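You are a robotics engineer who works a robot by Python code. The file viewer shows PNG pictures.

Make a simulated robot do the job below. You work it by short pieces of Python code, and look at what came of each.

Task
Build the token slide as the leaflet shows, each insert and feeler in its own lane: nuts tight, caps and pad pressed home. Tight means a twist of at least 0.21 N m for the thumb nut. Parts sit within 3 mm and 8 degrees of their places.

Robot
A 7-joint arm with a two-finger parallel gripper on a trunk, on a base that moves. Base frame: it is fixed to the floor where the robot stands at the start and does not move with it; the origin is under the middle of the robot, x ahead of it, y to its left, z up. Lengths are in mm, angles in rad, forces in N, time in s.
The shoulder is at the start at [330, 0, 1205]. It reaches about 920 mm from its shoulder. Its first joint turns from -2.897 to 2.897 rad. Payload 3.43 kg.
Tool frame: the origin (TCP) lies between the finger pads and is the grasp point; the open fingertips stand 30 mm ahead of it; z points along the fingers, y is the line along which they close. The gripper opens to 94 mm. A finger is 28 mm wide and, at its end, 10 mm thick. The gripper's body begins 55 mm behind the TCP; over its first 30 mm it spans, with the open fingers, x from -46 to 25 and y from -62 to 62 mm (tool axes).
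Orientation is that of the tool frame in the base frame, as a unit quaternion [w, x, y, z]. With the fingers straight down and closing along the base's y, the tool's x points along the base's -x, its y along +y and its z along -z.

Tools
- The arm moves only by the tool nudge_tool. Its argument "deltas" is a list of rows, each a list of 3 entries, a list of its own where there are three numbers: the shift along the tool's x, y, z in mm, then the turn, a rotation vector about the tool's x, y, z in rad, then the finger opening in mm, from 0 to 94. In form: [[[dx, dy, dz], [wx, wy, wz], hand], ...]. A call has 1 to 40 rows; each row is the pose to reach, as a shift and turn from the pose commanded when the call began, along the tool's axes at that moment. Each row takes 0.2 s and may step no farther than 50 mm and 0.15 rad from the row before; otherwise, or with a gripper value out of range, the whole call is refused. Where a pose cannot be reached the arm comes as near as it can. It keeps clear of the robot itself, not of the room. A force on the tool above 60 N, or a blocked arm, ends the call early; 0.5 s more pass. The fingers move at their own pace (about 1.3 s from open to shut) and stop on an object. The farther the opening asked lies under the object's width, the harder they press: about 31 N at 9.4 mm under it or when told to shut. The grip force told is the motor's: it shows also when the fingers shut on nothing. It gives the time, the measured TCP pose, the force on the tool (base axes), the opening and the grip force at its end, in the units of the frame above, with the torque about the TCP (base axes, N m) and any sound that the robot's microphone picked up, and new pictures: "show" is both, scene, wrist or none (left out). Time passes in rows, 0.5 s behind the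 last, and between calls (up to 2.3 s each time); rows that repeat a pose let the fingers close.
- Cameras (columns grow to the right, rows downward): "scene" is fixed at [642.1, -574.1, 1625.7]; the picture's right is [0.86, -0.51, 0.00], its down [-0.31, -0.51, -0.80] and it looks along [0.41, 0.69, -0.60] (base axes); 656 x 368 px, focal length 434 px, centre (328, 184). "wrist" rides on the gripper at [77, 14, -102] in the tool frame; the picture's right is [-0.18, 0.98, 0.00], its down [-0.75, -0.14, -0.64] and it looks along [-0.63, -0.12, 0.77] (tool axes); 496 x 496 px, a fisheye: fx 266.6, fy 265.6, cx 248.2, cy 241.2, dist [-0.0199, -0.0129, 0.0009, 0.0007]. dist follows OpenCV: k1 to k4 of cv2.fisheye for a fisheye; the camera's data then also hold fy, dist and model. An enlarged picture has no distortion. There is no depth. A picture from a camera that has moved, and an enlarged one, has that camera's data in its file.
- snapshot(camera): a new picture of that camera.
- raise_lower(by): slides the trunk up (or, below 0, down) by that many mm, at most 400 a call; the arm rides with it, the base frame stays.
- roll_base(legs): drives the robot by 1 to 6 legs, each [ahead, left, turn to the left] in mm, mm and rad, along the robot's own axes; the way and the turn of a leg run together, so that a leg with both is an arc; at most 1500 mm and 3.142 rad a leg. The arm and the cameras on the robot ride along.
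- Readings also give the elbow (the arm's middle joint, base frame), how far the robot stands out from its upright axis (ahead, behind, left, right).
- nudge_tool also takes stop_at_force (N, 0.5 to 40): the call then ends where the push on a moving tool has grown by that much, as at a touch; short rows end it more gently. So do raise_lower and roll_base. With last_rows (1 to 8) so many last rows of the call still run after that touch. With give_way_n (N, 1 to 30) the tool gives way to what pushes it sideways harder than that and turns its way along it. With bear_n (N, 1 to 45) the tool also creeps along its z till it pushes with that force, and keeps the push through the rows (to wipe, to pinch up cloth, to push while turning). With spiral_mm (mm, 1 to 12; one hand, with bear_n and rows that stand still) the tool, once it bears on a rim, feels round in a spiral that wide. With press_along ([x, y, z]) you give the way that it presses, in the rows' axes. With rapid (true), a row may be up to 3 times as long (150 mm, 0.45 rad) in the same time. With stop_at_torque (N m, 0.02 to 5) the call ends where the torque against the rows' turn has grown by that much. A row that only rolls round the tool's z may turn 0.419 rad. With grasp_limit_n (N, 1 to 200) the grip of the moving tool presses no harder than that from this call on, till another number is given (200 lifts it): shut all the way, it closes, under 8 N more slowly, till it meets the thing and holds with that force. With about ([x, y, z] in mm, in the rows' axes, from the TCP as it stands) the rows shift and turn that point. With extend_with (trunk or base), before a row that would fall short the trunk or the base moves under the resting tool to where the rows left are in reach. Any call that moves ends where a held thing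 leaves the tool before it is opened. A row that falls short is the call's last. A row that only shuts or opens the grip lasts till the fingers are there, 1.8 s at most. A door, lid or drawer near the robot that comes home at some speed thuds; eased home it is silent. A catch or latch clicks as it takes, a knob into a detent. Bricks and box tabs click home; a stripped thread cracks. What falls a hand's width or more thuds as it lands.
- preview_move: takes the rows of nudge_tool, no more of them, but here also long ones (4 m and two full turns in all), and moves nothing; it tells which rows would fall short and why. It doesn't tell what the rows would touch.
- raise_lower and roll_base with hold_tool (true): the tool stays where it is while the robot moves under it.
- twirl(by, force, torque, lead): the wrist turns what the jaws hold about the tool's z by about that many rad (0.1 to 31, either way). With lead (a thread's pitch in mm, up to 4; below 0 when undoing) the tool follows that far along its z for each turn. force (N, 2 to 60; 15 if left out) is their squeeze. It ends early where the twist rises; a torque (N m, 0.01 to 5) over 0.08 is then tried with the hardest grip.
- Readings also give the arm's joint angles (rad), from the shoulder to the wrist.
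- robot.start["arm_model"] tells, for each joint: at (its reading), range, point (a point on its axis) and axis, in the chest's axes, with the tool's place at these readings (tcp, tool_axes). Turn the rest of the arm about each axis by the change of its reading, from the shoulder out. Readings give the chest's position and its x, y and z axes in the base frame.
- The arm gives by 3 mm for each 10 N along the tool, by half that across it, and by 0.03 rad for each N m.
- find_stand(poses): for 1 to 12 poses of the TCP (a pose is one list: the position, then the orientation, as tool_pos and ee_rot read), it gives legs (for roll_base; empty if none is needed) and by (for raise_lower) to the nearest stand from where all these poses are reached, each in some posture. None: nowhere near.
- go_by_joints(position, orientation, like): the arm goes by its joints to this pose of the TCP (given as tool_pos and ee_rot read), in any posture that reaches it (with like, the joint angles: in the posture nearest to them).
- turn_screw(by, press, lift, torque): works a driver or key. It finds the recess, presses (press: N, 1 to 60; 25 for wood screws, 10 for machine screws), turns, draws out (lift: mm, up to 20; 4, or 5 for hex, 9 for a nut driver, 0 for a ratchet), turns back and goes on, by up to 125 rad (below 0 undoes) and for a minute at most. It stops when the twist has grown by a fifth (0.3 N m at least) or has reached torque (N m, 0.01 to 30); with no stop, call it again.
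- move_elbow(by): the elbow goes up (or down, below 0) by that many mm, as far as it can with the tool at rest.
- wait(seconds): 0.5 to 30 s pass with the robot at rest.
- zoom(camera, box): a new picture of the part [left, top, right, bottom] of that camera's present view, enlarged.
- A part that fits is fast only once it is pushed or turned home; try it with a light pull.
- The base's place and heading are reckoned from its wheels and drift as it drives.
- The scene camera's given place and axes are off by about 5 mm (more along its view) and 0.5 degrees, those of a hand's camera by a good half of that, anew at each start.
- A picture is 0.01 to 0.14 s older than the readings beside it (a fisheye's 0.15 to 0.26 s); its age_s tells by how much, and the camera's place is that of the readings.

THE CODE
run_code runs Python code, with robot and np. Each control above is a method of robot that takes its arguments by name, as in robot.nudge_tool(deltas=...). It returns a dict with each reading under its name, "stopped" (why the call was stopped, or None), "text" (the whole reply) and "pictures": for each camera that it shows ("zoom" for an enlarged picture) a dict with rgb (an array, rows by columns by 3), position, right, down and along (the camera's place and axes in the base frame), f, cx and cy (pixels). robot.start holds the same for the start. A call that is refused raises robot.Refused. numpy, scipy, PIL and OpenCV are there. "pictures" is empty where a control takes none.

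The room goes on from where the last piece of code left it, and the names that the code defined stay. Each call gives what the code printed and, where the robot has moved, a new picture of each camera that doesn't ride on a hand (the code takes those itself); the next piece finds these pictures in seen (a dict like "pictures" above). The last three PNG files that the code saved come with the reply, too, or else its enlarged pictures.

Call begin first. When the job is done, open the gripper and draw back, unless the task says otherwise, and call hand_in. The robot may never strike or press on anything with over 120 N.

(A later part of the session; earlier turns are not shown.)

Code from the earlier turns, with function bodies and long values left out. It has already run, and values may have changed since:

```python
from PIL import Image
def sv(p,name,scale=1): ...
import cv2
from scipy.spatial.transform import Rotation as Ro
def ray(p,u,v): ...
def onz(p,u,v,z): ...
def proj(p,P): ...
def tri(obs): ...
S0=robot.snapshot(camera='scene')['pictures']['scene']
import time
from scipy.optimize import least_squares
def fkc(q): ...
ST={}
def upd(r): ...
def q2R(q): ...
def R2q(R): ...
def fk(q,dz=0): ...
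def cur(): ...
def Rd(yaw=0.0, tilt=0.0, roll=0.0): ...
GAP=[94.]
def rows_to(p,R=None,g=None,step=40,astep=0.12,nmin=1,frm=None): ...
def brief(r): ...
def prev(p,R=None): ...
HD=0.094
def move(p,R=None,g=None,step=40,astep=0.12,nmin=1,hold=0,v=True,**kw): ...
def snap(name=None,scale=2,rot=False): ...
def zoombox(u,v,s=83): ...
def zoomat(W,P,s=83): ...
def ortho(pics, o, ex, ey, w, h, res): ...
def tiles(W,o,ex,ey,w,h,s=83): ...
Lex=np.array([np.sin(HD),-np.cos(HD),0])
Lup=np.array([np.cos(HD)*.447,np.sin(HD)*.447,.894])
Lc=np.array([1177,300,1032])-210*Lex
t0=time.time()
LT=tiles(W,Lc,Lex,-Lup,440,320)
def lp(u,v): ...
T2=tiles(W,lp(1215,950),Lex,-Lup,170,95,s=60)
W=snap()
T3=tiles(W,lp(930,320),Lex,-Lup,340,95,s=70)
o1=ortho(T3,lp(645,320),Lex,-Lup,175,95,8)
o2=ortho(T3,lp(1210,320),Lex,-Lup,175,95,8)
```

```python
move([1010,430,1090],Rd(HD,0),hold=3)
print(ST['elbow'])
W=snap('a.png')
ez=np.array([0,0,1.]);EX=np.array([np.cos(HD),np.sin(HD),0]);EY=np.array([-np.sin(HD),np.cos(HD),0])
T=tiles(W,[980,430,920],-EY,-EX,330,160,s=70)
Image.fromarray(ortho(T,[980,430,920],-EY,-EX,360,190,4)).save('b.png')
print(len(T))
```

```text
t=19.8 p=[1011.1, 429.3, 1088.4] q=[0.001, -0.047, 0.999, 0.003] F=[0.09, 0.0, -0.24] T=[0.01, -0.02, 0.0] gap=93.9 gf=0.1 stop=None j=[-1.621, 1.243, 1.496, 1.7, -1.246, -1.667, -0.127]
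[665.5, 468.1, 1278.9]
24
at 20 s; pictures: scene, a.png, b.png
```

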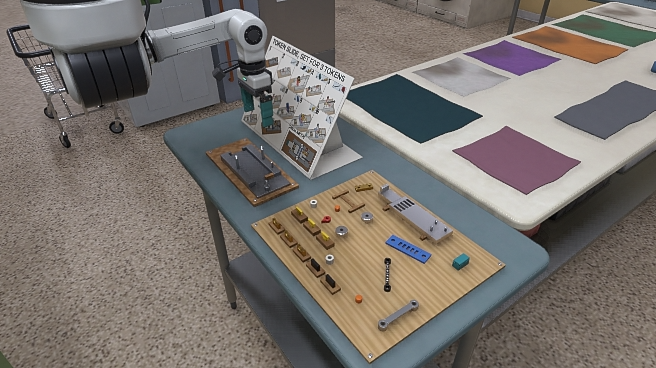

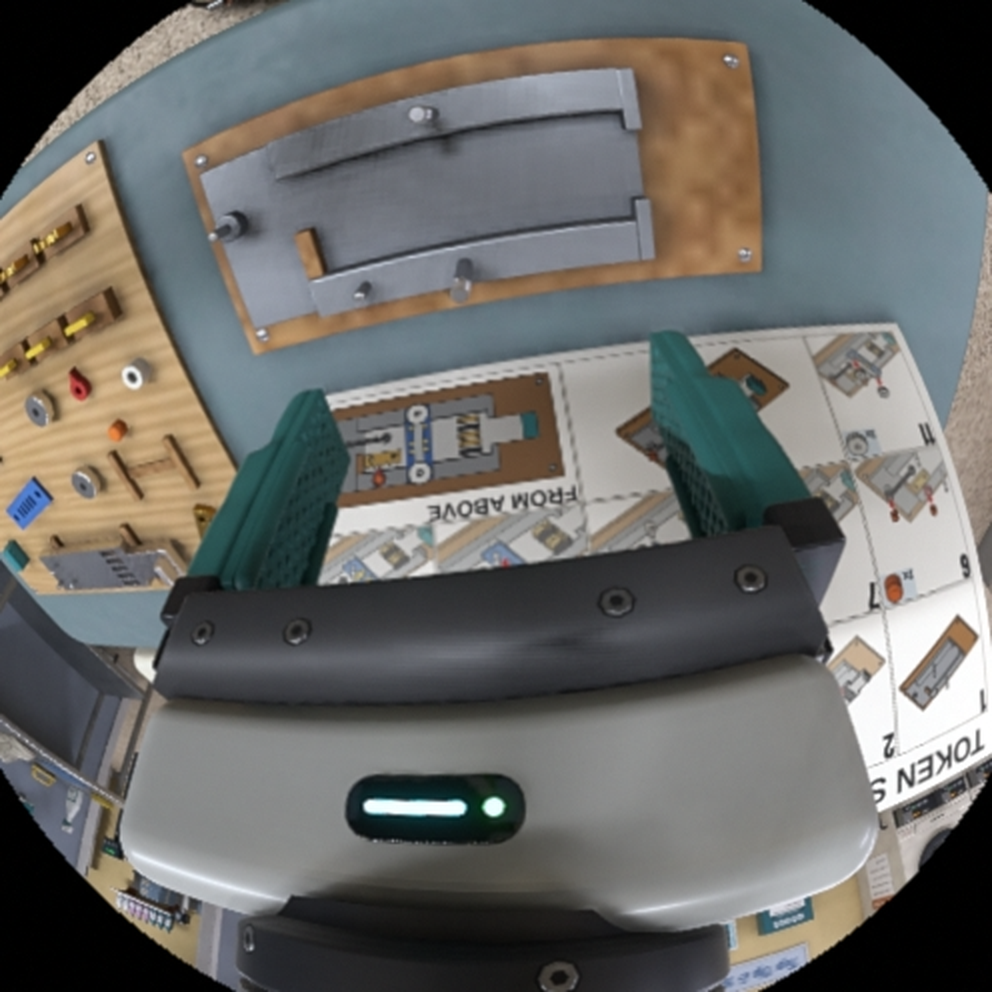

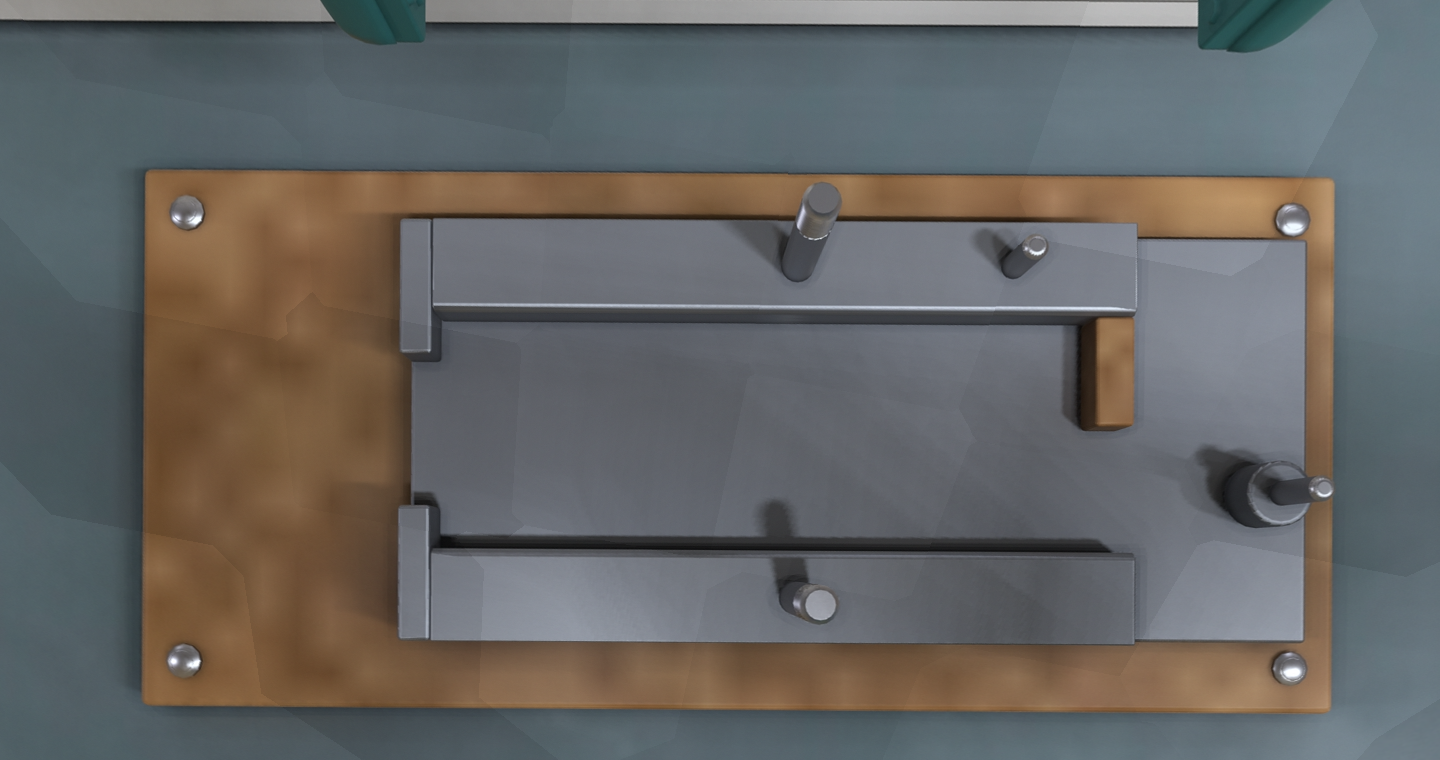

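```python
VB=[dict(W=W,T=T,st=dict(ST))]
move([1100,150,1150],Rd(HD,-0.15))
move([1150,0,1180],Rd(HD,-0.25),hold=3)
print(ST['elbow'])
W=snap('a.png')
T=tiles(W,[1100,0,910],-EY,-EX,450,390,s=83)
Image.fromarray(ortho(T,[1100,0,910],-EY,-EX,480,420,3.2)).save('b.png')
print(len(T));VP=[dict(W=W,T=T,st=dict(ST))]
```

```text
t=21.9 p=[1098.5, 151.6, 1152.0] q=[-0.078, -0.046, 0.996, -0.006] F=[0.7, -0.1, -0.7] T=[0.02, -0.02, -0.02] gap=93.9 gf=0.1 stop=None j=[-0.958, 1.391, 1.504, 1.721, -1.513, -1.752, -0.845]
t=23.7 p=[1151.5, -2.5, 1178.8] q=[-0.121, -0.046, 0.992, -0.004] F=[0.17, -0.35, 0.35] T=[-0.02, 0.01, -0.01] gap=93.9 gf=0.1 stop=None j=[-0.515, 1.442, 1.452, 1.401, -1.611, -1.794, -0.983]
[985.9, 267.3, 1348.4]
20
at 24 s; pictures: scene, a.png, b.png
```

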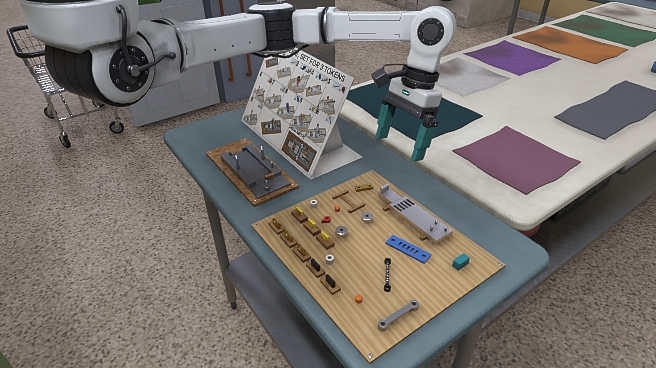

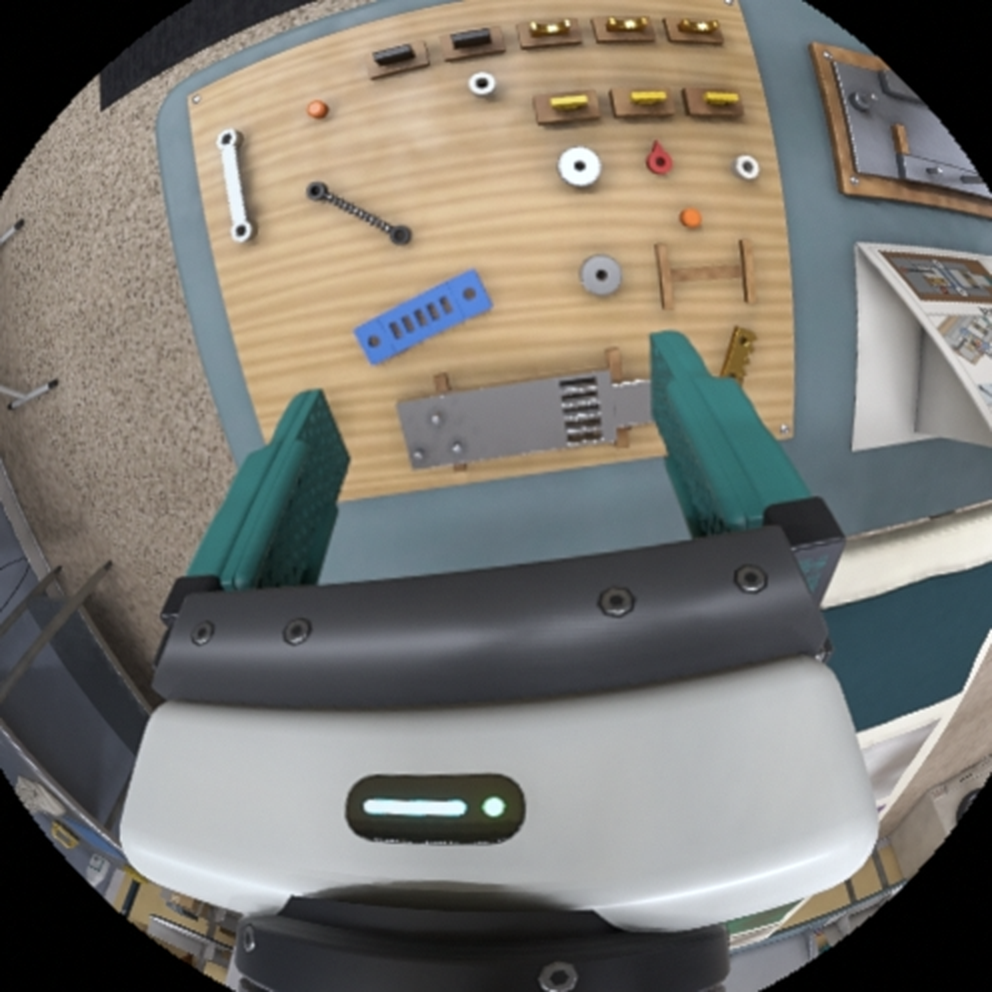

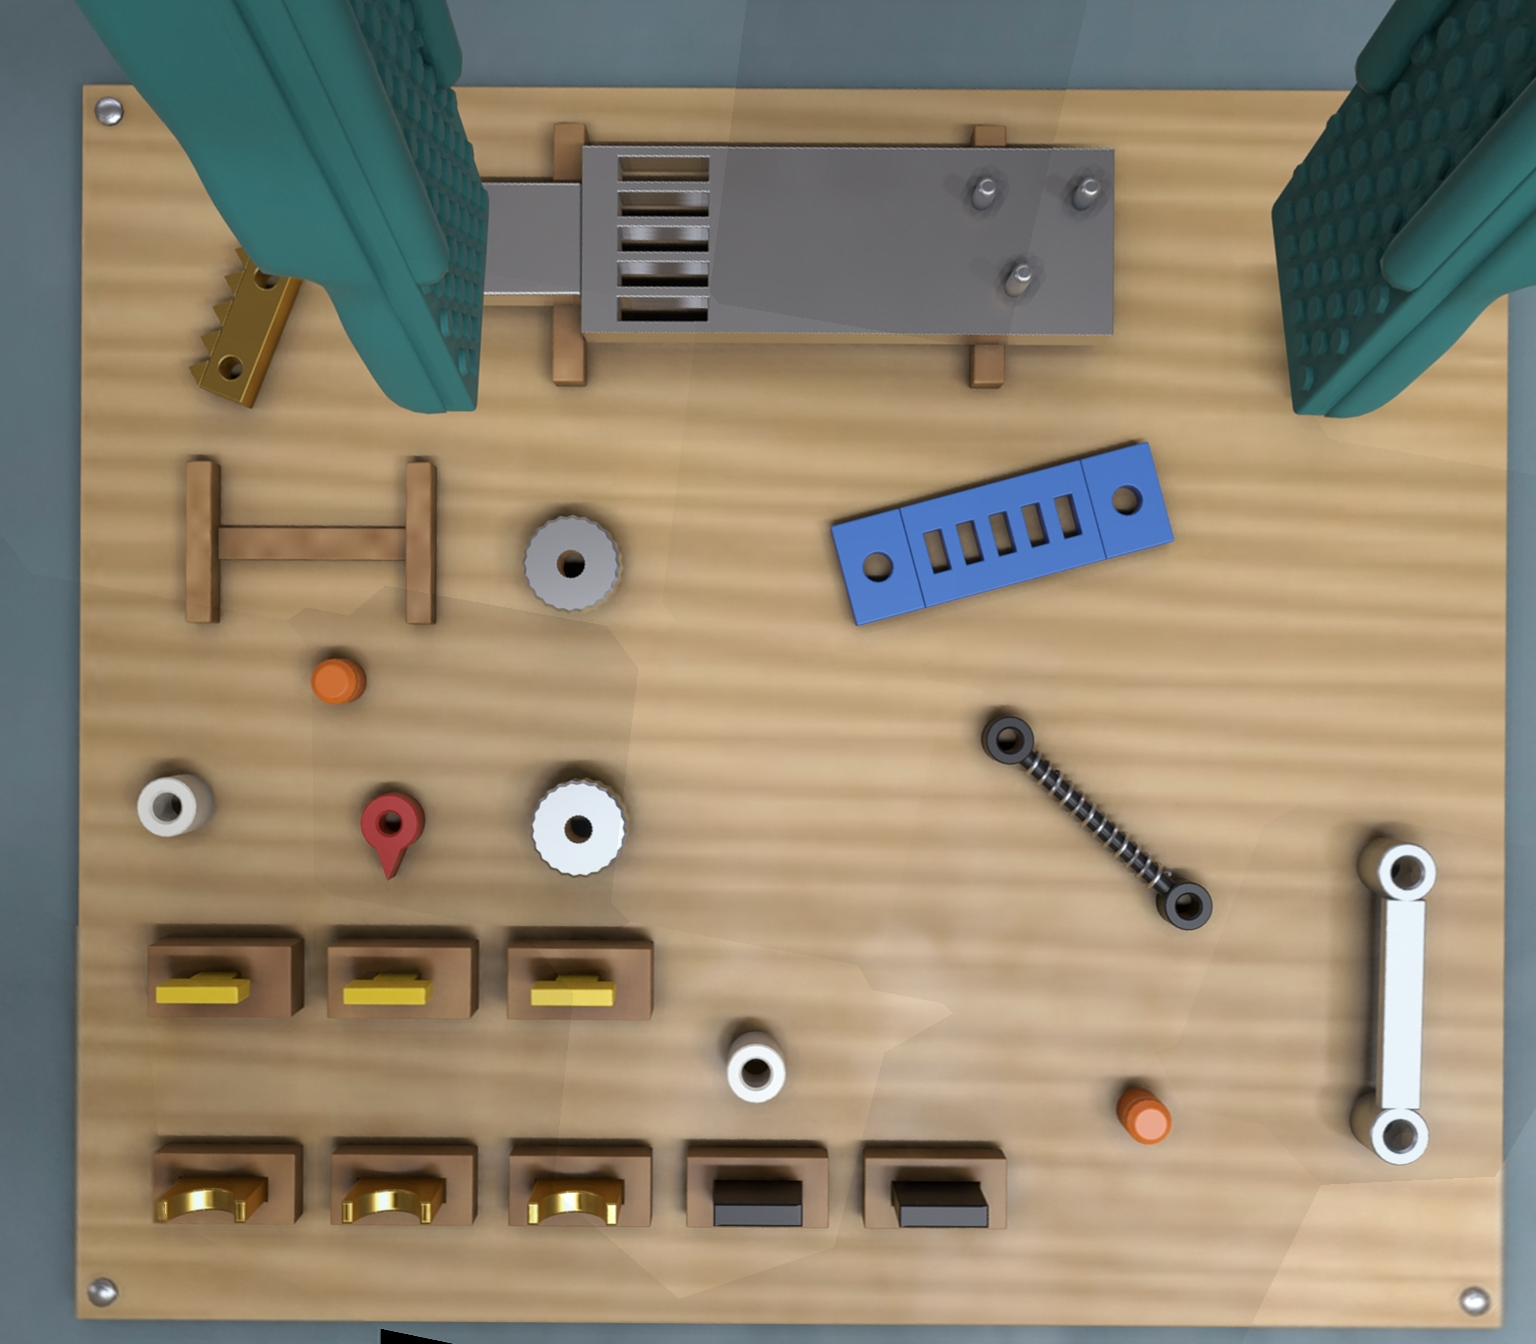

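```python
BP=np.array([1150,-68.7,912])
CAL=[]
def view(P,s,store=None):
    W=snap();Z=zoomat(W,P,s);d=dict(W=W,T=[Z],st=dict(ST))
    if store is not None: store.append(d)
    return d
for yaw,z,tilt in [(0,1080,0),(0,1005,0),(0.8,1005,0),(1.5,1005,0),(1.5,1070,0),(-0.8,1005,0),(-1.57,1005,0),(-1.57,1070,0),(-2.4,1005,0),(-3.14,1005,0),(-3.14,1070,0)]:
    move([BP[0],BP[1],z],Rd(HD+yaw,tilt),hold=4)
    view(BP,175 if z<1030 else 140,CAL)
ims=[ortho(c['T'],BP,-EY,-EX,125,80,4) for c in CAL]
ims.append(ims[0]*0)
Image.fromarray(np.vstack([np.hstack(ims[i:i+3]) for i in range(0,12,3)])).save('a.png')
```

```text
t=25.8 p=[1151.6, -66.2, 1080.4] q=[-0.003, -0.049, 0.999, -0.003] F=[-0.2, -0.35, 0.01] T=[-0.01, -0.01, -0.02] gap=93.9 gf=0.0 stop=None j=[-0.424, 1.342, 1.562, 1.478, -1.335, -1.55, -1.141]
t=27.1 p=[1150.4, -70.2, 1005.2] q=[0.0, -0.048, 0.999, 0.003] F=[-0.03, -0.38, -0.18] T=[-0.01, -0.01, -0.02] gap=93.9 gf=0.0 stop=None j=[-0.401, 1.253, 1.655, 1.395, -1.258, -1.433, -1.117]
t=29.4 p=[1149.1, -68.3, 1003.8] q=[0.001, -0.433, 0.902, -0.001] F=[-0.11, 0.52, 0.08] T=[0.01, 0.01, 0.0] gap=93.9 gf=0.0 stop=None j=[-0.415, 1.187, 1.573, 1.408, -1.178, -1.497, -1.89]
t=31.5 p=[1150.2, -69.7, 1005.0] q=[0.003, 0.714, -0.701, -0.001] F=[-0.08, 0.04, -0.15] T=[0.03, 0.03, -0.01] gap=93.9 gf=0.0 stop=None j=[-0.414, 1.14, 1.506, 1.405, -1.127, -1.552, -2.559]
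t=32.8 p=[1149.0, -69.2, 1072.3] q=[-0.002, 0.716, -0.698, 0.002] F=[0.03, 0.16, 0.4] T=[0.0, 0.0, 0.0] gap=93.9 gf=0.0 stop=None j=[-0.417, 1.225, 1.449, 1.489, -1.196, -1.648, -2.62]
t=37.7 p=[1151.7, -68.2, 1005.2] q=[-0.002, 0.346, 0.938, 0.0] F=[0.18, 0.14, -0.09] T=[-0.05, 0.01, 0.0] gap=93.9 gf=0.0 stop=None j=[-0.4, 1.283, 1.691, 1.391, -1.293, -1.401, -0.318]
t=40.0 p=[1148.3, -67.1, 1004.9] q=[0.001, 0.672, 0.741, 0.002] F=[0.04, 0.08, -0.27] T=[-0.02, 0.02, 0.0] gap=93.9 gf=0.0 stop=None j=[-0.4, 1.306, 1.73, 1.401, -1.316, -1.367, 0.435]
t=41.3 p=[1148.8, -71.9, 1069.9] q=[0.0, 0.675, 0.738, 0.001] F=[-0.04, 0.08, 0.22] T=[-0.04, 0.0, 0.0] gap=93.9 gf=0.0 stop=None j=[-0.405, 1.407, 1.667, 1.475, -1.4, -1.454, 0.405]
t=43.6 p=[1151.5, -66.8, 1004.6] q=[-0.001, 0.914, 0.407, -0.001] F=[0.34, -0.21, 0.12] T=[-0.01, 0.0, 0.03] gap=93.9 gf=0.1 stop=None j=[-0.389, 1.337, 1.765, 1.388, -1.358, -1.339, 1.269]
t=45.9 p=[1151.9, -69.2, 1003.2] q=[0.001, 0.999, 0.049, 0.0] F=[0.16, 0.21, 0.3] T=[0.0, 0.0, 0.0] gap=93.9 gf=0.0 stop=None j=[-0.38, 1.372, 1.805, 1.391, -1.396, -1.299, 1.995]
t=47.2 p=[1147.4, -69.0, 1069.0] q=[0.001, 0.999, 0.046, 0.001] F=[-0.16, -0.15, 0.56] T=[0.05, 0.02, 0.0] gap=93.9 gf=0.0 stop=None j=[-0.403, 1.47, 1.745, 1.482, -1.471, -1.381, 1.963]
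at 47 s; pictures: scene, a.png
```

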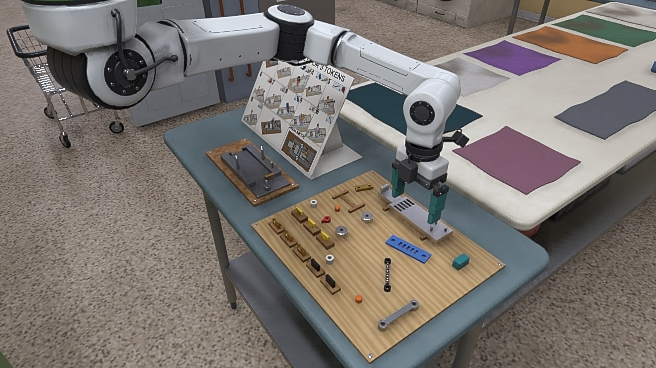

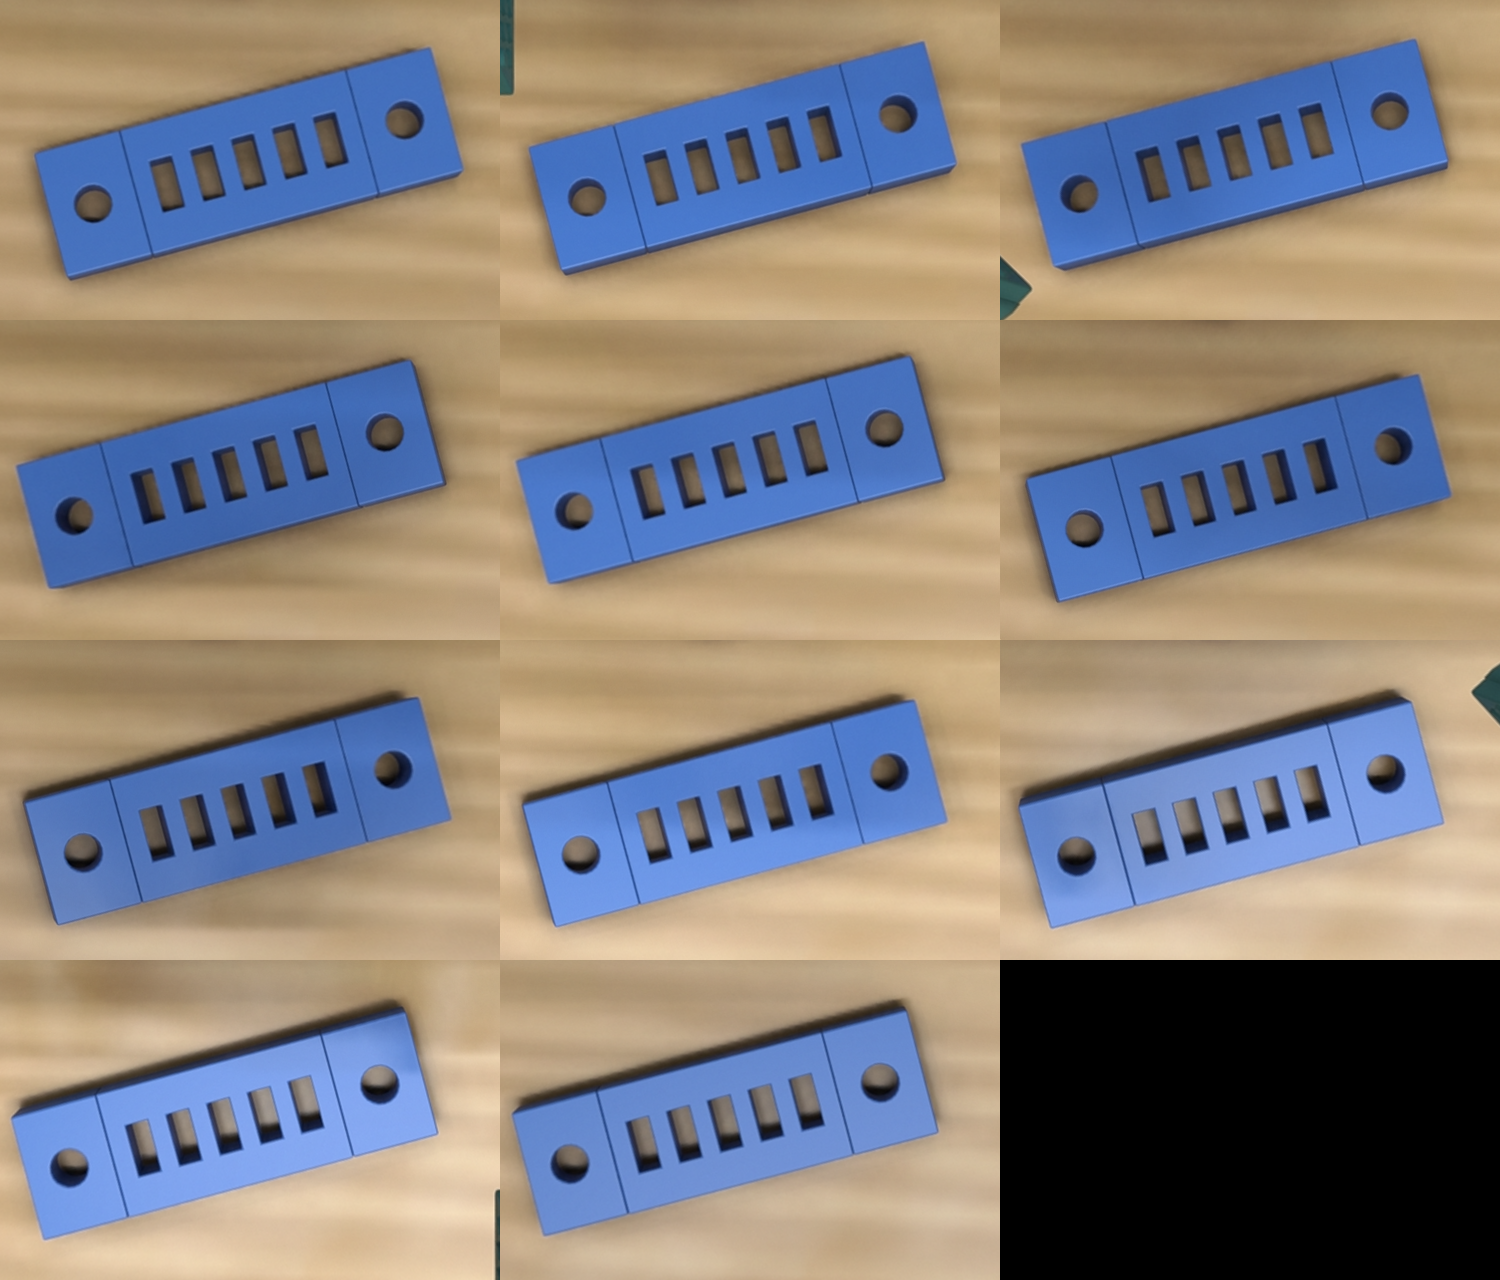

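```python
from scipy import ndimage as ndi
def o2w(o,ex,ey,w,h,res,u,v): return np.array(o,float)+((u+.5)/res-w/2)*np.array(ex)+((v+.5)/res-h/2)*np.array(ey)
def blue_feats(T,c,res=10):
    im=ortho(T,c,-EY,-EX,125,80,res).astype(float)
    b=im[...,2];m=(b-im[...,0]>40)&(b>120)
    top=ndi.gaussian_filter(b*ndi.binary_erosion(m,iterations=8),25)/np.maximum(ndi.gaussian_filter(ndi.binary_erosion(m,iterations=8)*1.,25),1e-6)
    mm=(b>0.80*top)&(b-im[...,0]>30)
    mm=ndi.binary_closing(mm,iterations=4)
    holes=ndi.binary_fill_holes(mm)&~mm
    lab,n=ndi.label(holes);out=[]
    for i in range(1,n+1):
        a=(lab==i).sum()/res**2
        if a>30:
            v,u=ndi.center_of_mass(lab==i);out.append((u,v,a))
    out.sort()
    return [o2w(c,-EY,-EX,125,80,res,u,v) for u,v,a in out],[round(a,1) for u,v,a in out]
OBS=[]
for c in CAL:
    f,a=blue_feats(c['T'],BP);print(len(f),a,np.mean(f,0))
    OBS.append(proj(c['T'][0],f))
def corr(p,d):
    C=np.stack([p['right'],p['down'],p['along']],1).astype(float)
    U,_,Vt=np.linalg.svd(C);C=U@Vt
    C2=C@Ro.from_rotvec(d[3:6]).as_matrix();q=dict(p)
    q['position']=np.array(p['position'])+C@d[:3];q['right'],q['down'],q['along']=C2[:,0],C2[:,1],C2[:,2]
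    return q
def resf(x):
    P=x[6:].reshape(-1,3);r=[]
    for c,o in zip(CAL,OBS):
        p=corr(c['T'][0],x[:6]);dist=np.linalg.norm(P.mean(0)-p['position'])
        r.append(((proj(p,P)-o)*dist/p['f']).ravel())
    r.append(x[:3]/2.5*0.15);r.append(x[3:6]/0.005*0.15)
    return np.concatenate(r)
x0=np.r_[np.zeros(6),np.array(f).ravel()]
s=least_squares(resf,x0);print(s.x[:3],s.x[3:6]*1000);print(s.x[6:].reshape(-1,3))
rr=s.fun[:-6].reshape(len(CAL),-1,2);print(rr.mean(1),rr.std())
```

```text
7 [np.float64(73.9), np.float64(82.0), np.float64(82.1), np.float64(82.4), np.float64(82.3), np.float64(82.2), np.float64(74.4)] [1149.4   -68.49  912.  ]
7 [np.float64(72.9), np.float64(81.2), np.float64(81.3), np.float64(81.3), np.float64(81.2), np.float64(81.1), np.float64(73.2)] [1150.81  -66.79  912.  ]
7 [np.float64(72.7), np.float64(80.8), np.float64(80.8), np.float64(80.7), np.float64(80.8), np.float64(80.5), np.float64(72.6)] [1151.4   -64.71  912.  ]
7 [np.float64(73.6), np.float64(80.7), np.float64(80.5), np.float64(80.5), np.float64(80.7), np.float64(80.2), np.float64(73.0)] [1150.89  -63.5   912.  ]
7 [np.float64(73.5), np.float64(81.4), np.float64(81.3), np.float64(81.4), np.float64(81.3), np.float64(80.9), np.float64(73.2)] [1151.97  -63.33  912.  ]
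7 [np.float64(72.4), np.float64(79.8), np.float64(79.8), np.float64(79.6), np.float64(79.8), np.float64(79.6), np.float64(72.2)] [1147.78  -66.14  912.  ]
7 [np.float64(74.7), np.float64(81.8), np.float64(82.0), np.float64(81.5), np.float64(81.5), np.float64(81.2), np.float64(73.3)] [1146.87  -66.07  912.  ]
7 [np.float64(73.8), np.float64(81.4), np.float64(81.4), np.float64(81.6), np.float64(81.1), np.float64(81.6), np.float64(72.9)] [1146.22  -65.38  912.  ]
7 [np.float64(75.5), np.float64(84.4), np.float64(84.4), np.float64(84.0), np.float64(83.9), np.float64(83.5), np.float64(75.6)] [1145.75  -64.4   912.  ]
7 [np.float64(75.7), np.float64(83.5), np.float64(83.9), np.float64(84.1), np.float64(84.0), np.float64(83.0), np.float64(76.0)] [1147.82  -62.56  912.  ]
7 [np.float64(75.8), np.float64(83.8), np.float64(83.8), np.float64(83.7), np.float64(83.7), np.float64(83.0), np.float64(75.8)] [1148.55  -62.61  912.  ]
[ -3.6   16.47 -15.45] [  5.19  35.21 -22.26]
[[1133.93  -29.16  942.2 ]
 [1140.97  -46.1   942.16]
 [1144.85  -55.46  942.14]
 [1148.73  -64.82  942.12]
 [1152.61  -74.19  942.11]
 [1156.48  -83.55  942.09]
 [1163.52 -100.52  942.04]]
[[ 0.67 -0.02]
 [ 0.16 -0.57]
 [-0.27 -0.25]
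 [-0.03  0.06]
 [-0.13 -0.54]
 [-0.17  1.01]
 [ 0.12  0.01]
 [ 0.1   0.04]
 [ 0.13 -0.56]
 [ 0.05  0.38]
 [-0.64  0.47]] 0.4114864673667607
at 47 s; pictures: none, as the robot has not moved
```

```python
def camR(p): return np.stack([p['right'],p['down'],p['along']],1).astype(float)
# nominal hand-eye
hs=[];Rs=[]
for c in CAL:
    R=q2R(c['st']['ee_rot']);hs.append(R.T@(c['W']['position']-np.array(c['st']['tool_pos'])));Rs.append(R.T@camR(c['W']))
H0=np.mean(hs,0);RH0=Ro.from_matrix(Rs).mean().as_matrix();print(H0,np.std(hs,0));print(RH0*1000)
DS=[np.linalg.norm(BP-c['W']['position']) for c in CAL]
def resf(x):
    P=x[6:27].reshape(-1,3);N=x[27:].reshape(-1,6);r=[]
    for c,o,n,dist in zip(CAL,OBS,N,DS):
        p=corr(corr(c['T'][0],x[:6]),n)
        r.append(((proj(p,P)-o)*dist/p['f']).ravel()/0.04)
    r.append(x[:3]/2.);r.append(x[3:6]/0.004);r.append((N/np.array([.5]*3+[.002]*3)).ravel())
    return np.concatenate(r)
x0=np.r_[np.zeros(6),np.array(f).ravel(),np.zeros(6*len(CAL))]
s=least_squares(resf,x0);print(s.x[:3],s.x[3:6]*1000);print(s.x[6:27].reshape(-1,3))
print(s.x[27:].reshape(-1,6)*[1,1,1,1000,1000,1000]);print(s.fun[:154].std())
print(np.sqrt(np.diag(np.linalg.inv(s.jac.T@s.jac)))[:9]*[1,1,1,1000,1000,1000,1,1,1])
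DH=s.x[:6].copy()
Z1=zoombox(140,245,110);Z2=zoombox(360,215,110)
Image.fromarray(np.hstack([Z1['rgb'],Z2['rgb']])).resize((1588,794),Image.LANCZOS).save('a.png')
```

```text
[  77.14   14.43 -102.59] [1.48 0.92 1.04]
[[-183.66 -753.33 -631.48]
 [ 982.99 -140.64 -118.11]
 [   0.16 -642.43  766.35]]
[ 1.53 -1.09 -1.21] [-0.5   2.44  1.15]
[[1134.78  -27.14  911.99]
 [1141.43  -45.03  911.96]
 [1145.1   -54.91  911.95]
 [1148.77  -64.8   911.94]
 [1152.44  -74.69  911.95]
 [1156.09  -84.57  911.96]
 [1162.75 -102.48  911.95]]
[[ 0.58 -0.3   1.19 -0.73  1.8   2.43]
 [-0.17 -0.53  0.19  1.55 -0.62  0.04]
 [-0.25 -0.31 -0.14  1.3  -0.65 -1.1 ]
 [-0.06 -0.2   0.34  0.65 -0.97  0.62]
 [ 0.3  -0.22 -0.05  1.12  1.29  0.27]
 [-0.27  0.66 -0.15 -1.48 -1.12  0.29]
 [-0.17 -0.08  0.07 -0.13 -0.91  0.52]
 [ 0.09  0.57 -0.91 -1.56  0.02  1.21]
 [ 0.1  -0.12 -0.91  1.5   0.06 -0.59]
 [ 0.03  0.11  0.18 -0.42 -0.04  0.67]
 [-0.09  0.34  0.11 -1.93  1.76 -4.07]]
0.22824341188303424
[0.48 1.35 1.58 1.94 2.8  3.23 0.27 0.3  2.3 ]
at 47 s; pictures: a.png
```

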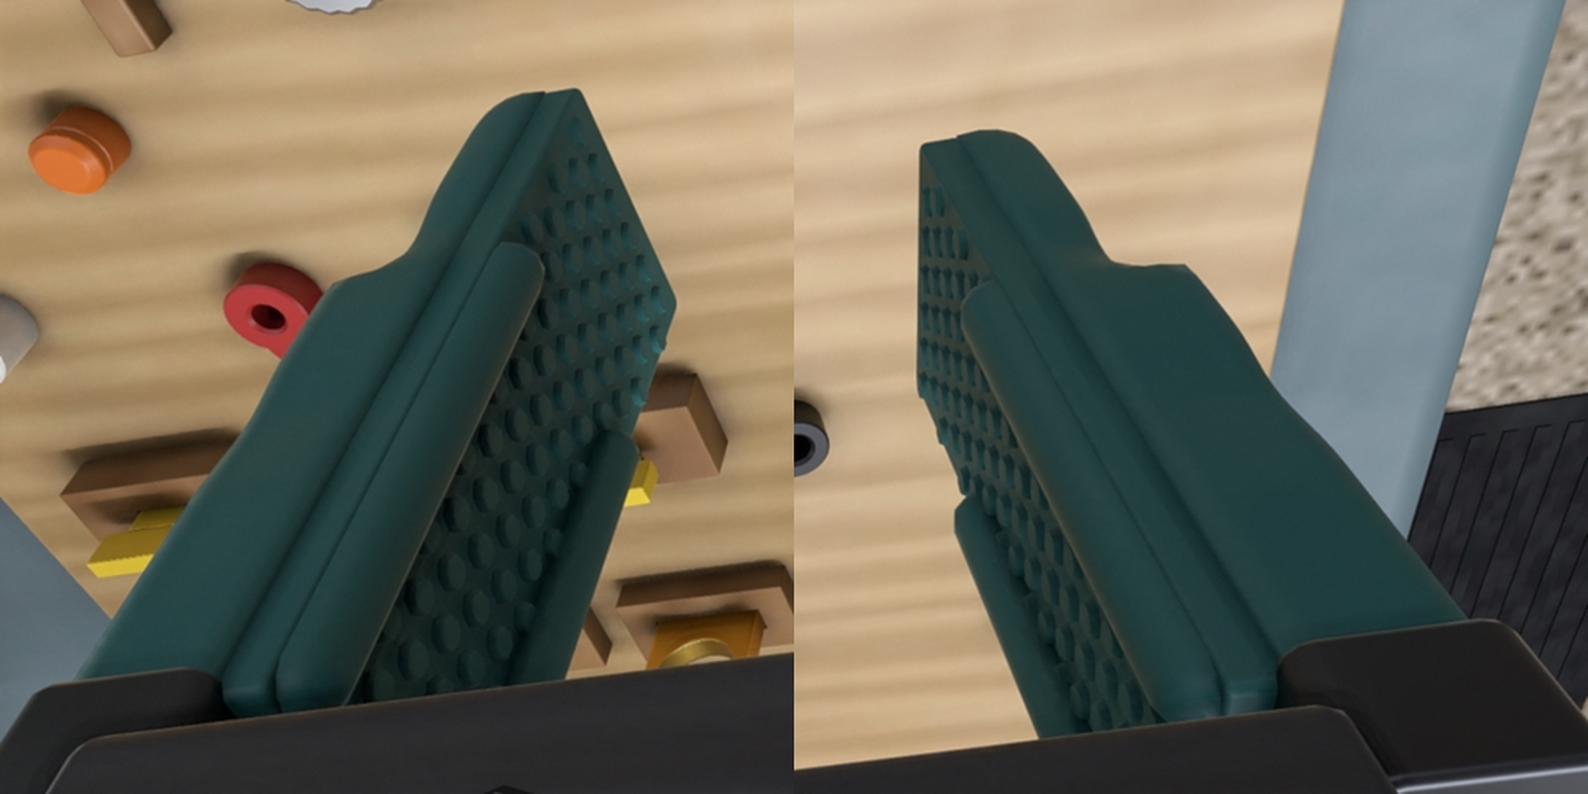

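```python
BPF=s.x[6:27].reshape(-1,3).copy()
move([BP[0],BP[1],1070],Rd(HD-1.57),v=False)
move([BP[0],BP[1],1000],Rd(HD),hold=4)
cum=np.zeros(3);LOG=[]
for d in [(0,0,0),(0,0,0),(.5,0,0),(.5,0,0),(.5,0,0),(-.5,0,0),(-.5,0,0),(0,.5,0),(0,.5,0),(0,-.5,0),(0,-.5,0),(0,0,10),(0,0,-10),(20,0,0),(-20,0,0),(0,20,0),(0,-20,0)]:
    r=upd(robot.nudge_tool(deltas=[[list(d),[0,0,0],94]]*3));cum+=d
    c=view(BP,175,LOG);c['cum']=cum.copy()
    p=corr(c['T'][0],DH)
    f,a=blue_feats([p],BP);e=np.mean(f,0)-BPF.mean(0)
    cb=Rd(HD)@cum
    if len(LOG)==1: c0=c['W']['position'];t0=np.array(r['tool_pos']);C0=camR(c['W']);f0=fk(r['joint angles'])[0]
    print(cum,'tool',np.array(r['tool_pos'])-t0-cb,'cam',c['W']['position']-c0-cb,'rot',1000*Ro.from_matrix(camR(c['W'])@C0.T).as_rotvec(),'fk',fk(r['joint angles'])[0]-f0-cb,'seen',e[:2],'scale',round(1000*(np.linalg.norm(f[0]-f[-1])/np.linalg.norm(BPF[0]-BPF[-1])-1),2))
```

```text
t=54.1 p=[1149.5, -67.7, 1000.6] q=[-0.002, -0.044, 0.999, 0.001] F=[0.26, 0.22, 0.05] T=[-0.01, -0.03, 0.0] gap=93.9 gf=0.0 stop=None j=[-0.4, 1.262, 1.681, 1.386, -1.274, -1.407, -1.105]
[0. 0. 0.] tool [0. 0. 0.] cam [0. 0. 0.] rot [-0. -0. -0.] fk [0. 0. 0.] seen [0.38 0.43] scale 1.05
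[0. 0. 0.] tool [0. 0. 0.] cam [0. 0. 0.] rot [-0.04  0.   -0.03] fk [ 0.53  0.45 -0.2 ] seen [0.4  0.44] scale 1.26
[0.5 0.  0. ] tool [0.5  0.05 0.  ] cam [0.5  0.05 0.  ] rot [-0. -0. -0.] fk [ 1.03  0.5  -0.2 ] seen [0.41 0.44] scale 1.16
[1. 0. 0.] tool [ 1.2  -1.61 -0.4 ] cam [ 0.9  -1.11  0.2 ] rot [2.88 1.03 0.14] fk [2.08 0.2  1.39] seen [1.01 0.33] scale -2.15
[1.5 0.  0. ] tool [ 1.59 -1.66 -0.5 ] cam [ 1.29 -1.16  0.1 ] rot [ 2.67  1.18 -0.18] fk [ 1.5  -1.03  0.66] seen [0.59 0.33] scale -0.8
[1. 0. 0.] tool [ 1.1  -1.71 -0.5 ] cam [ 0.8  -1.21  0.1 ] rot [ 2.71  1.18 -0.15] fk [ 1.   -1.07  0.66] seen [0.6  0.32] scale -0.84
[0.5 0.  0. ] tool [ 0.6  -1.75 -0.5 ] cam [ 0.3  -1.25  0.1 ] rot [ 2.62  1.19 -0.18] fk [ 0.5  -1.12  0.66] seen [0.57 0.31] scale -0.96
[0.5 0.5 0. ] tool [-0.26 -1.95  0.7 ] cam [-1.06 -1.85 -0.2 ] rot [ 1.97 -0.73 -0.52] fk [ 0.53 -0.41  1.79] seen [-0.33  0.02] scale -2.32
[0.5 1.  0. ] tool [ 0.69 -1.25  0.6 ] cam [ 0.69 -0.85  0.5 ] rot [ 1.16  0.69 -1.39] fk [ 1.86 -0.35  1.39] seen [0.46 0.08] scale -0.33
[0.5 0.5 0. ] tool [ 0.54 -0.85  0.5 ] cam [ 0.54 -0.45  0.5 ] rot [ 1.24  0.69 -1.48] fk [1.82 0.15 1.39] seen [0.55 0.05] scale -0.07
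[0.5 0.  0. ] tool [ 0.6  -1.85  0.2 ] cam [-0.5  -0.45 -0.3 ] rot [ 1.25 -1.27 -1.31] fk [ 0.77 -0.9   0.56] seen [-0.18  0.55] scale -1.49
[ 0.5  0.  10. ] tool [-1.1  -1.85 -0.6 ] cam [-1.3  -0.45 -0.2 ] rot [-0.55  0.43 -1.22] fk [-0.61  0.1   0.41] seen [-0.6 -0.1] scale -5.0
[0.5 0.  0. ] tool [-0.3   0.35 -0.9 ] cam [-0.4  -0.35 -1.4 ] rot [ 0.45 -1.27  0.03] fk [ 0.51 -0.54  0.55] seen [-0.06 -0.14] scale -3.31
[20.5  0.   0. ] tool [-0.49 -1.18 -0.3 ] cam [-0.29 -0.18 -1.2 ] rot [ 0.99 -0.97 -0.21] fk [0.63 0.12 0.09] seen [-0.63  0.57] scale -4.86
[0.5 0.  0. ] tool [-0.8  -1.05 -1.3 ] cam [-0.9   0.05 -0.7 ] rot [0.48 1.4  0.93] fk [-0.63 -0.18 -0.47] seen [0.89 0.86] scale 2.9
[ 0.5 20.   0. ] tool [-0.72  0.14 -2.5 ] cam [-2.12  0.84 -0.5 ] rot [ 0.35 -0.06 -0.39] fk [-1.09  1.   -0.17] seen [0.01 0.36] scale 2.95
[0.5 0.  0. ] tool [-1.   -0.35 -0.8 ] cam [-1.5  -0.65 -1.6 ] rot [ 1.05 -0.86 -2.04] fk [-0.39 -0.01  0.07] seen [ 0.24 -0.34] scale -7.04
at 66 s; pictures: scene, 210_zoom.png, 213_zoom.png, 216_zoom.png
```

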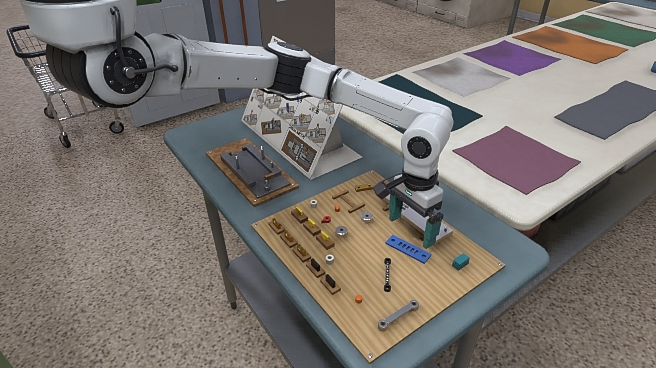

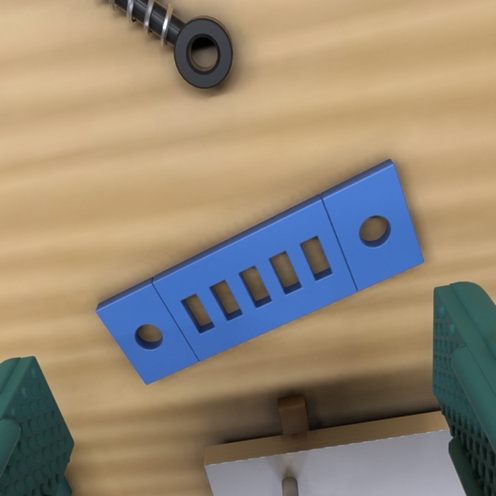

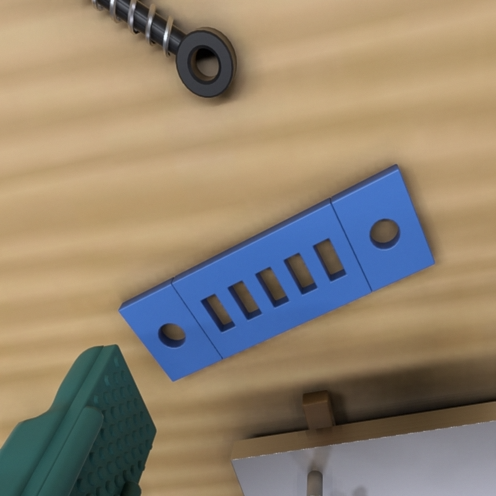

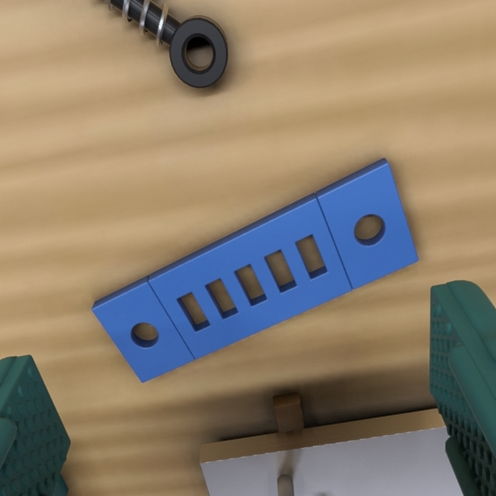

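```python
def toolcam(p,d=None):
    # camera data expressed in the tool frame
    q=dict(p);q['position']=H0n.copy();q['right'],q['down'],q['along']=RH0[:,0],RH0[:,1],RH0[:,2]
    return corr(q,DH if d is None else d)
allv=CAL+LOG
hs=[q2R(c['st']['ee_rot']).T@(c['W']['position']-np.array(c['st']['tool_pos'])) for c in allv]
RH0=Ro.from_matrix([q2R(c['st']['ee_rot']).T@camR(c['W']) for c in allv]).mean().as_matrix()
print(np.mean(hs,0),RH0*1000)
H0n=np.array([77.1,14.3,-102.3])
def grip(g,n=2,**kw):
    GAP[0]=float(g)
    return upd(robot.nudge_tool(deltas=[[[0,0,0],[0,0,0],float(g)]]*n,**kw))
move([1100,-130,1020],Rd(HD),v=False)
FG=[];ims=[]
for g in (90,50,14):
    r=grip(g,3);print(r['finger_gap'],r['time_s'])
    W=snap();tw=toolcam(W);zs=[]
    for sgn in(-1,1):
        u,v=proj(tw,[0,sgn*g/2,28])[0];Z=zoombox(u,v,64);zs.append(Z)
        im=Z['rgb'].copy()
        for P in ([14,sgn*g/2,30],[-14,sgn*g/2,30],[14,sgn*(g/2+10),30]):
            a=proj(toolcam(Z),P)[0];cv2.circle(im,(int(a[0]),int(a[1])),3,(255,0,0),-1)
        ims.append(im)
    FG.append((r['finger_gap'],zs))
Image.fromarray(np.vstack([np.hstack(ims[0::2]),np.hstack(ims[1::2])])).save('a.png')
```

```text
[  77.66   14.12 -102.46] [[-184.74 -753.43 -631.04]
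 [ 982.79 -141.55 -118.72]
 [   0.13 -642.11  766.61]]
89.8 68.4
50.1 69.8
13.9 71.2
at 71 s; pictures: scene, a.png
```

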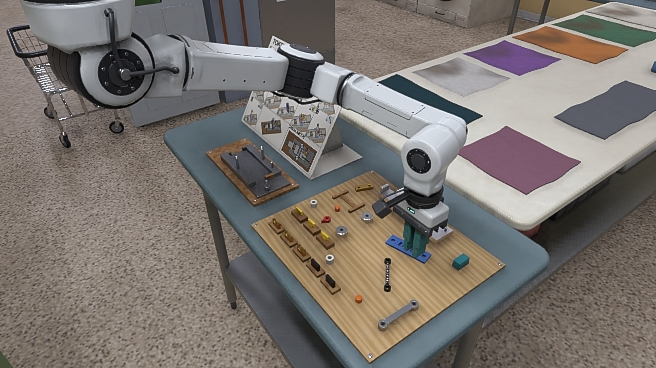

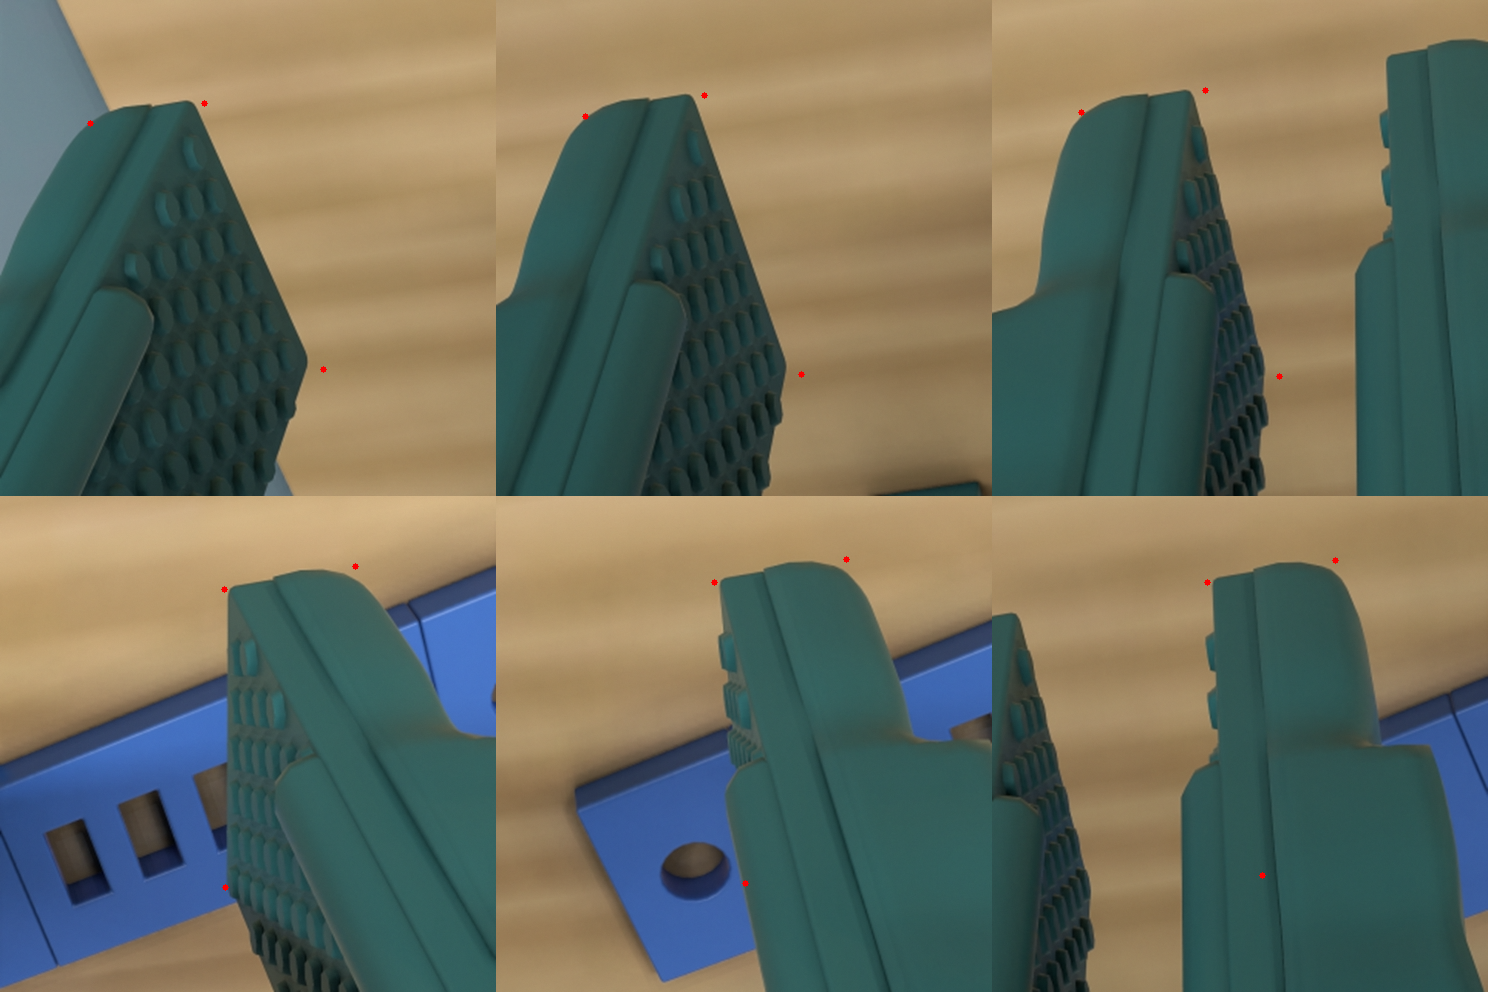

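```python
FO=[(0,0,14,(194,100)),(0,0,-14,(308,362)),(0,1,14,(229,92)),(0,1,-14,(227,397)),(1,0,14,(196,94)),(1,0,-14,(291,368)),(1,1,14,(224,83)),(2,0,14,(198,90)),(2,0,-14,(273,370)),(2,1,14,(220,82))]
ALLV=CAL+LOG[11:]+LOG[:1]+LOG[7:9]
OBS2=[proj(corr(c['T'][0],DH),blue_feats([corr(c['T'][0],DH)],BP)[0]) for c in ALLV]
DS=[np.linalg.norm(BP-c['W']['position']) for c in ALLV]
def resf(x):
    P=x[8:29].reshape(-1,3);N=x[29:].reshape(-1,6);r=[]
    for c,o,n,dist in zip(ALLV,OBS2,N,DS):
        p=corr(corr(c['T'][0],x[:6]),n)
        r.append(((proj(p,P)-o)*dist/p['f']).ravel()/0.02)
    for i,k,xx,uv in FO:
        g,zs=FG[i];p=toolcam(zs[k],x[:6])
        r.append((proj(p,[np.sign(xx)*x[7],(2*k-1)*(g/2+x[6]),30])[0]-uv)/2.)
    r.append(x[:3]/2.);r.append(x[3:6]/0.004);r.append((N/np.array([.5]*3+[.001]*3)).ravel())
    return np.concatenate(r)
x0=np.r_[DH,0.8,14,BPF.ravel(),np.zeros(6*len(ALLV))]
s=least_squares(resf,x0);print(s.x[:3],s.x[3:6]*1000,s.x[6:8]);print(s.x[8:29].reshape(-1,3))
N=s.x[29:].reshape(-1,6)*[1,1,1,1000,1000,1000];print(N.std(0));n=14*len(ALLV);print(s.fun[:n].std(),s.fun[n:n+20])
print(np.sqrt(np.diag(np.linalg.inv(s.jac.T@s.jac)))[:11]*[1,1,1,1000,1000,1000,1,1,1,1,1])
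```

```text
[ 1.61 -0.69 -1.67] [-0.04  5.47 -5.01] [ 0.83 13.95]
[[1134.62  -26.95  912.23]
 [1141.39  -44.8   912.23]
 [1145.13  -54.67  912.22]
 [1148.87  -64.55  912.23]
 [1152.61  -74.42  912.24]
 [1156.34  -84.28  912.27]
 [1163.12 -102.15  912.28]]
[0.41 0.46 0.65 0.44 0.62 1.15]
0.3294684949953901 [-0.25 -0.94  1.48  0.82 -0.21  0.85 -0.1  -3.61 -0.41 -0.66 -0.06  1.02  0.76  0.63  0.95 -0.48 -0.05  1.93  0.67  0.66]
[0.18 0.18 0.41 1.04 1.21 1.22 0.09 0.07 0.15 0.17 0.4 ]
at 71 s; pictures: none, as the robot has not moved
```

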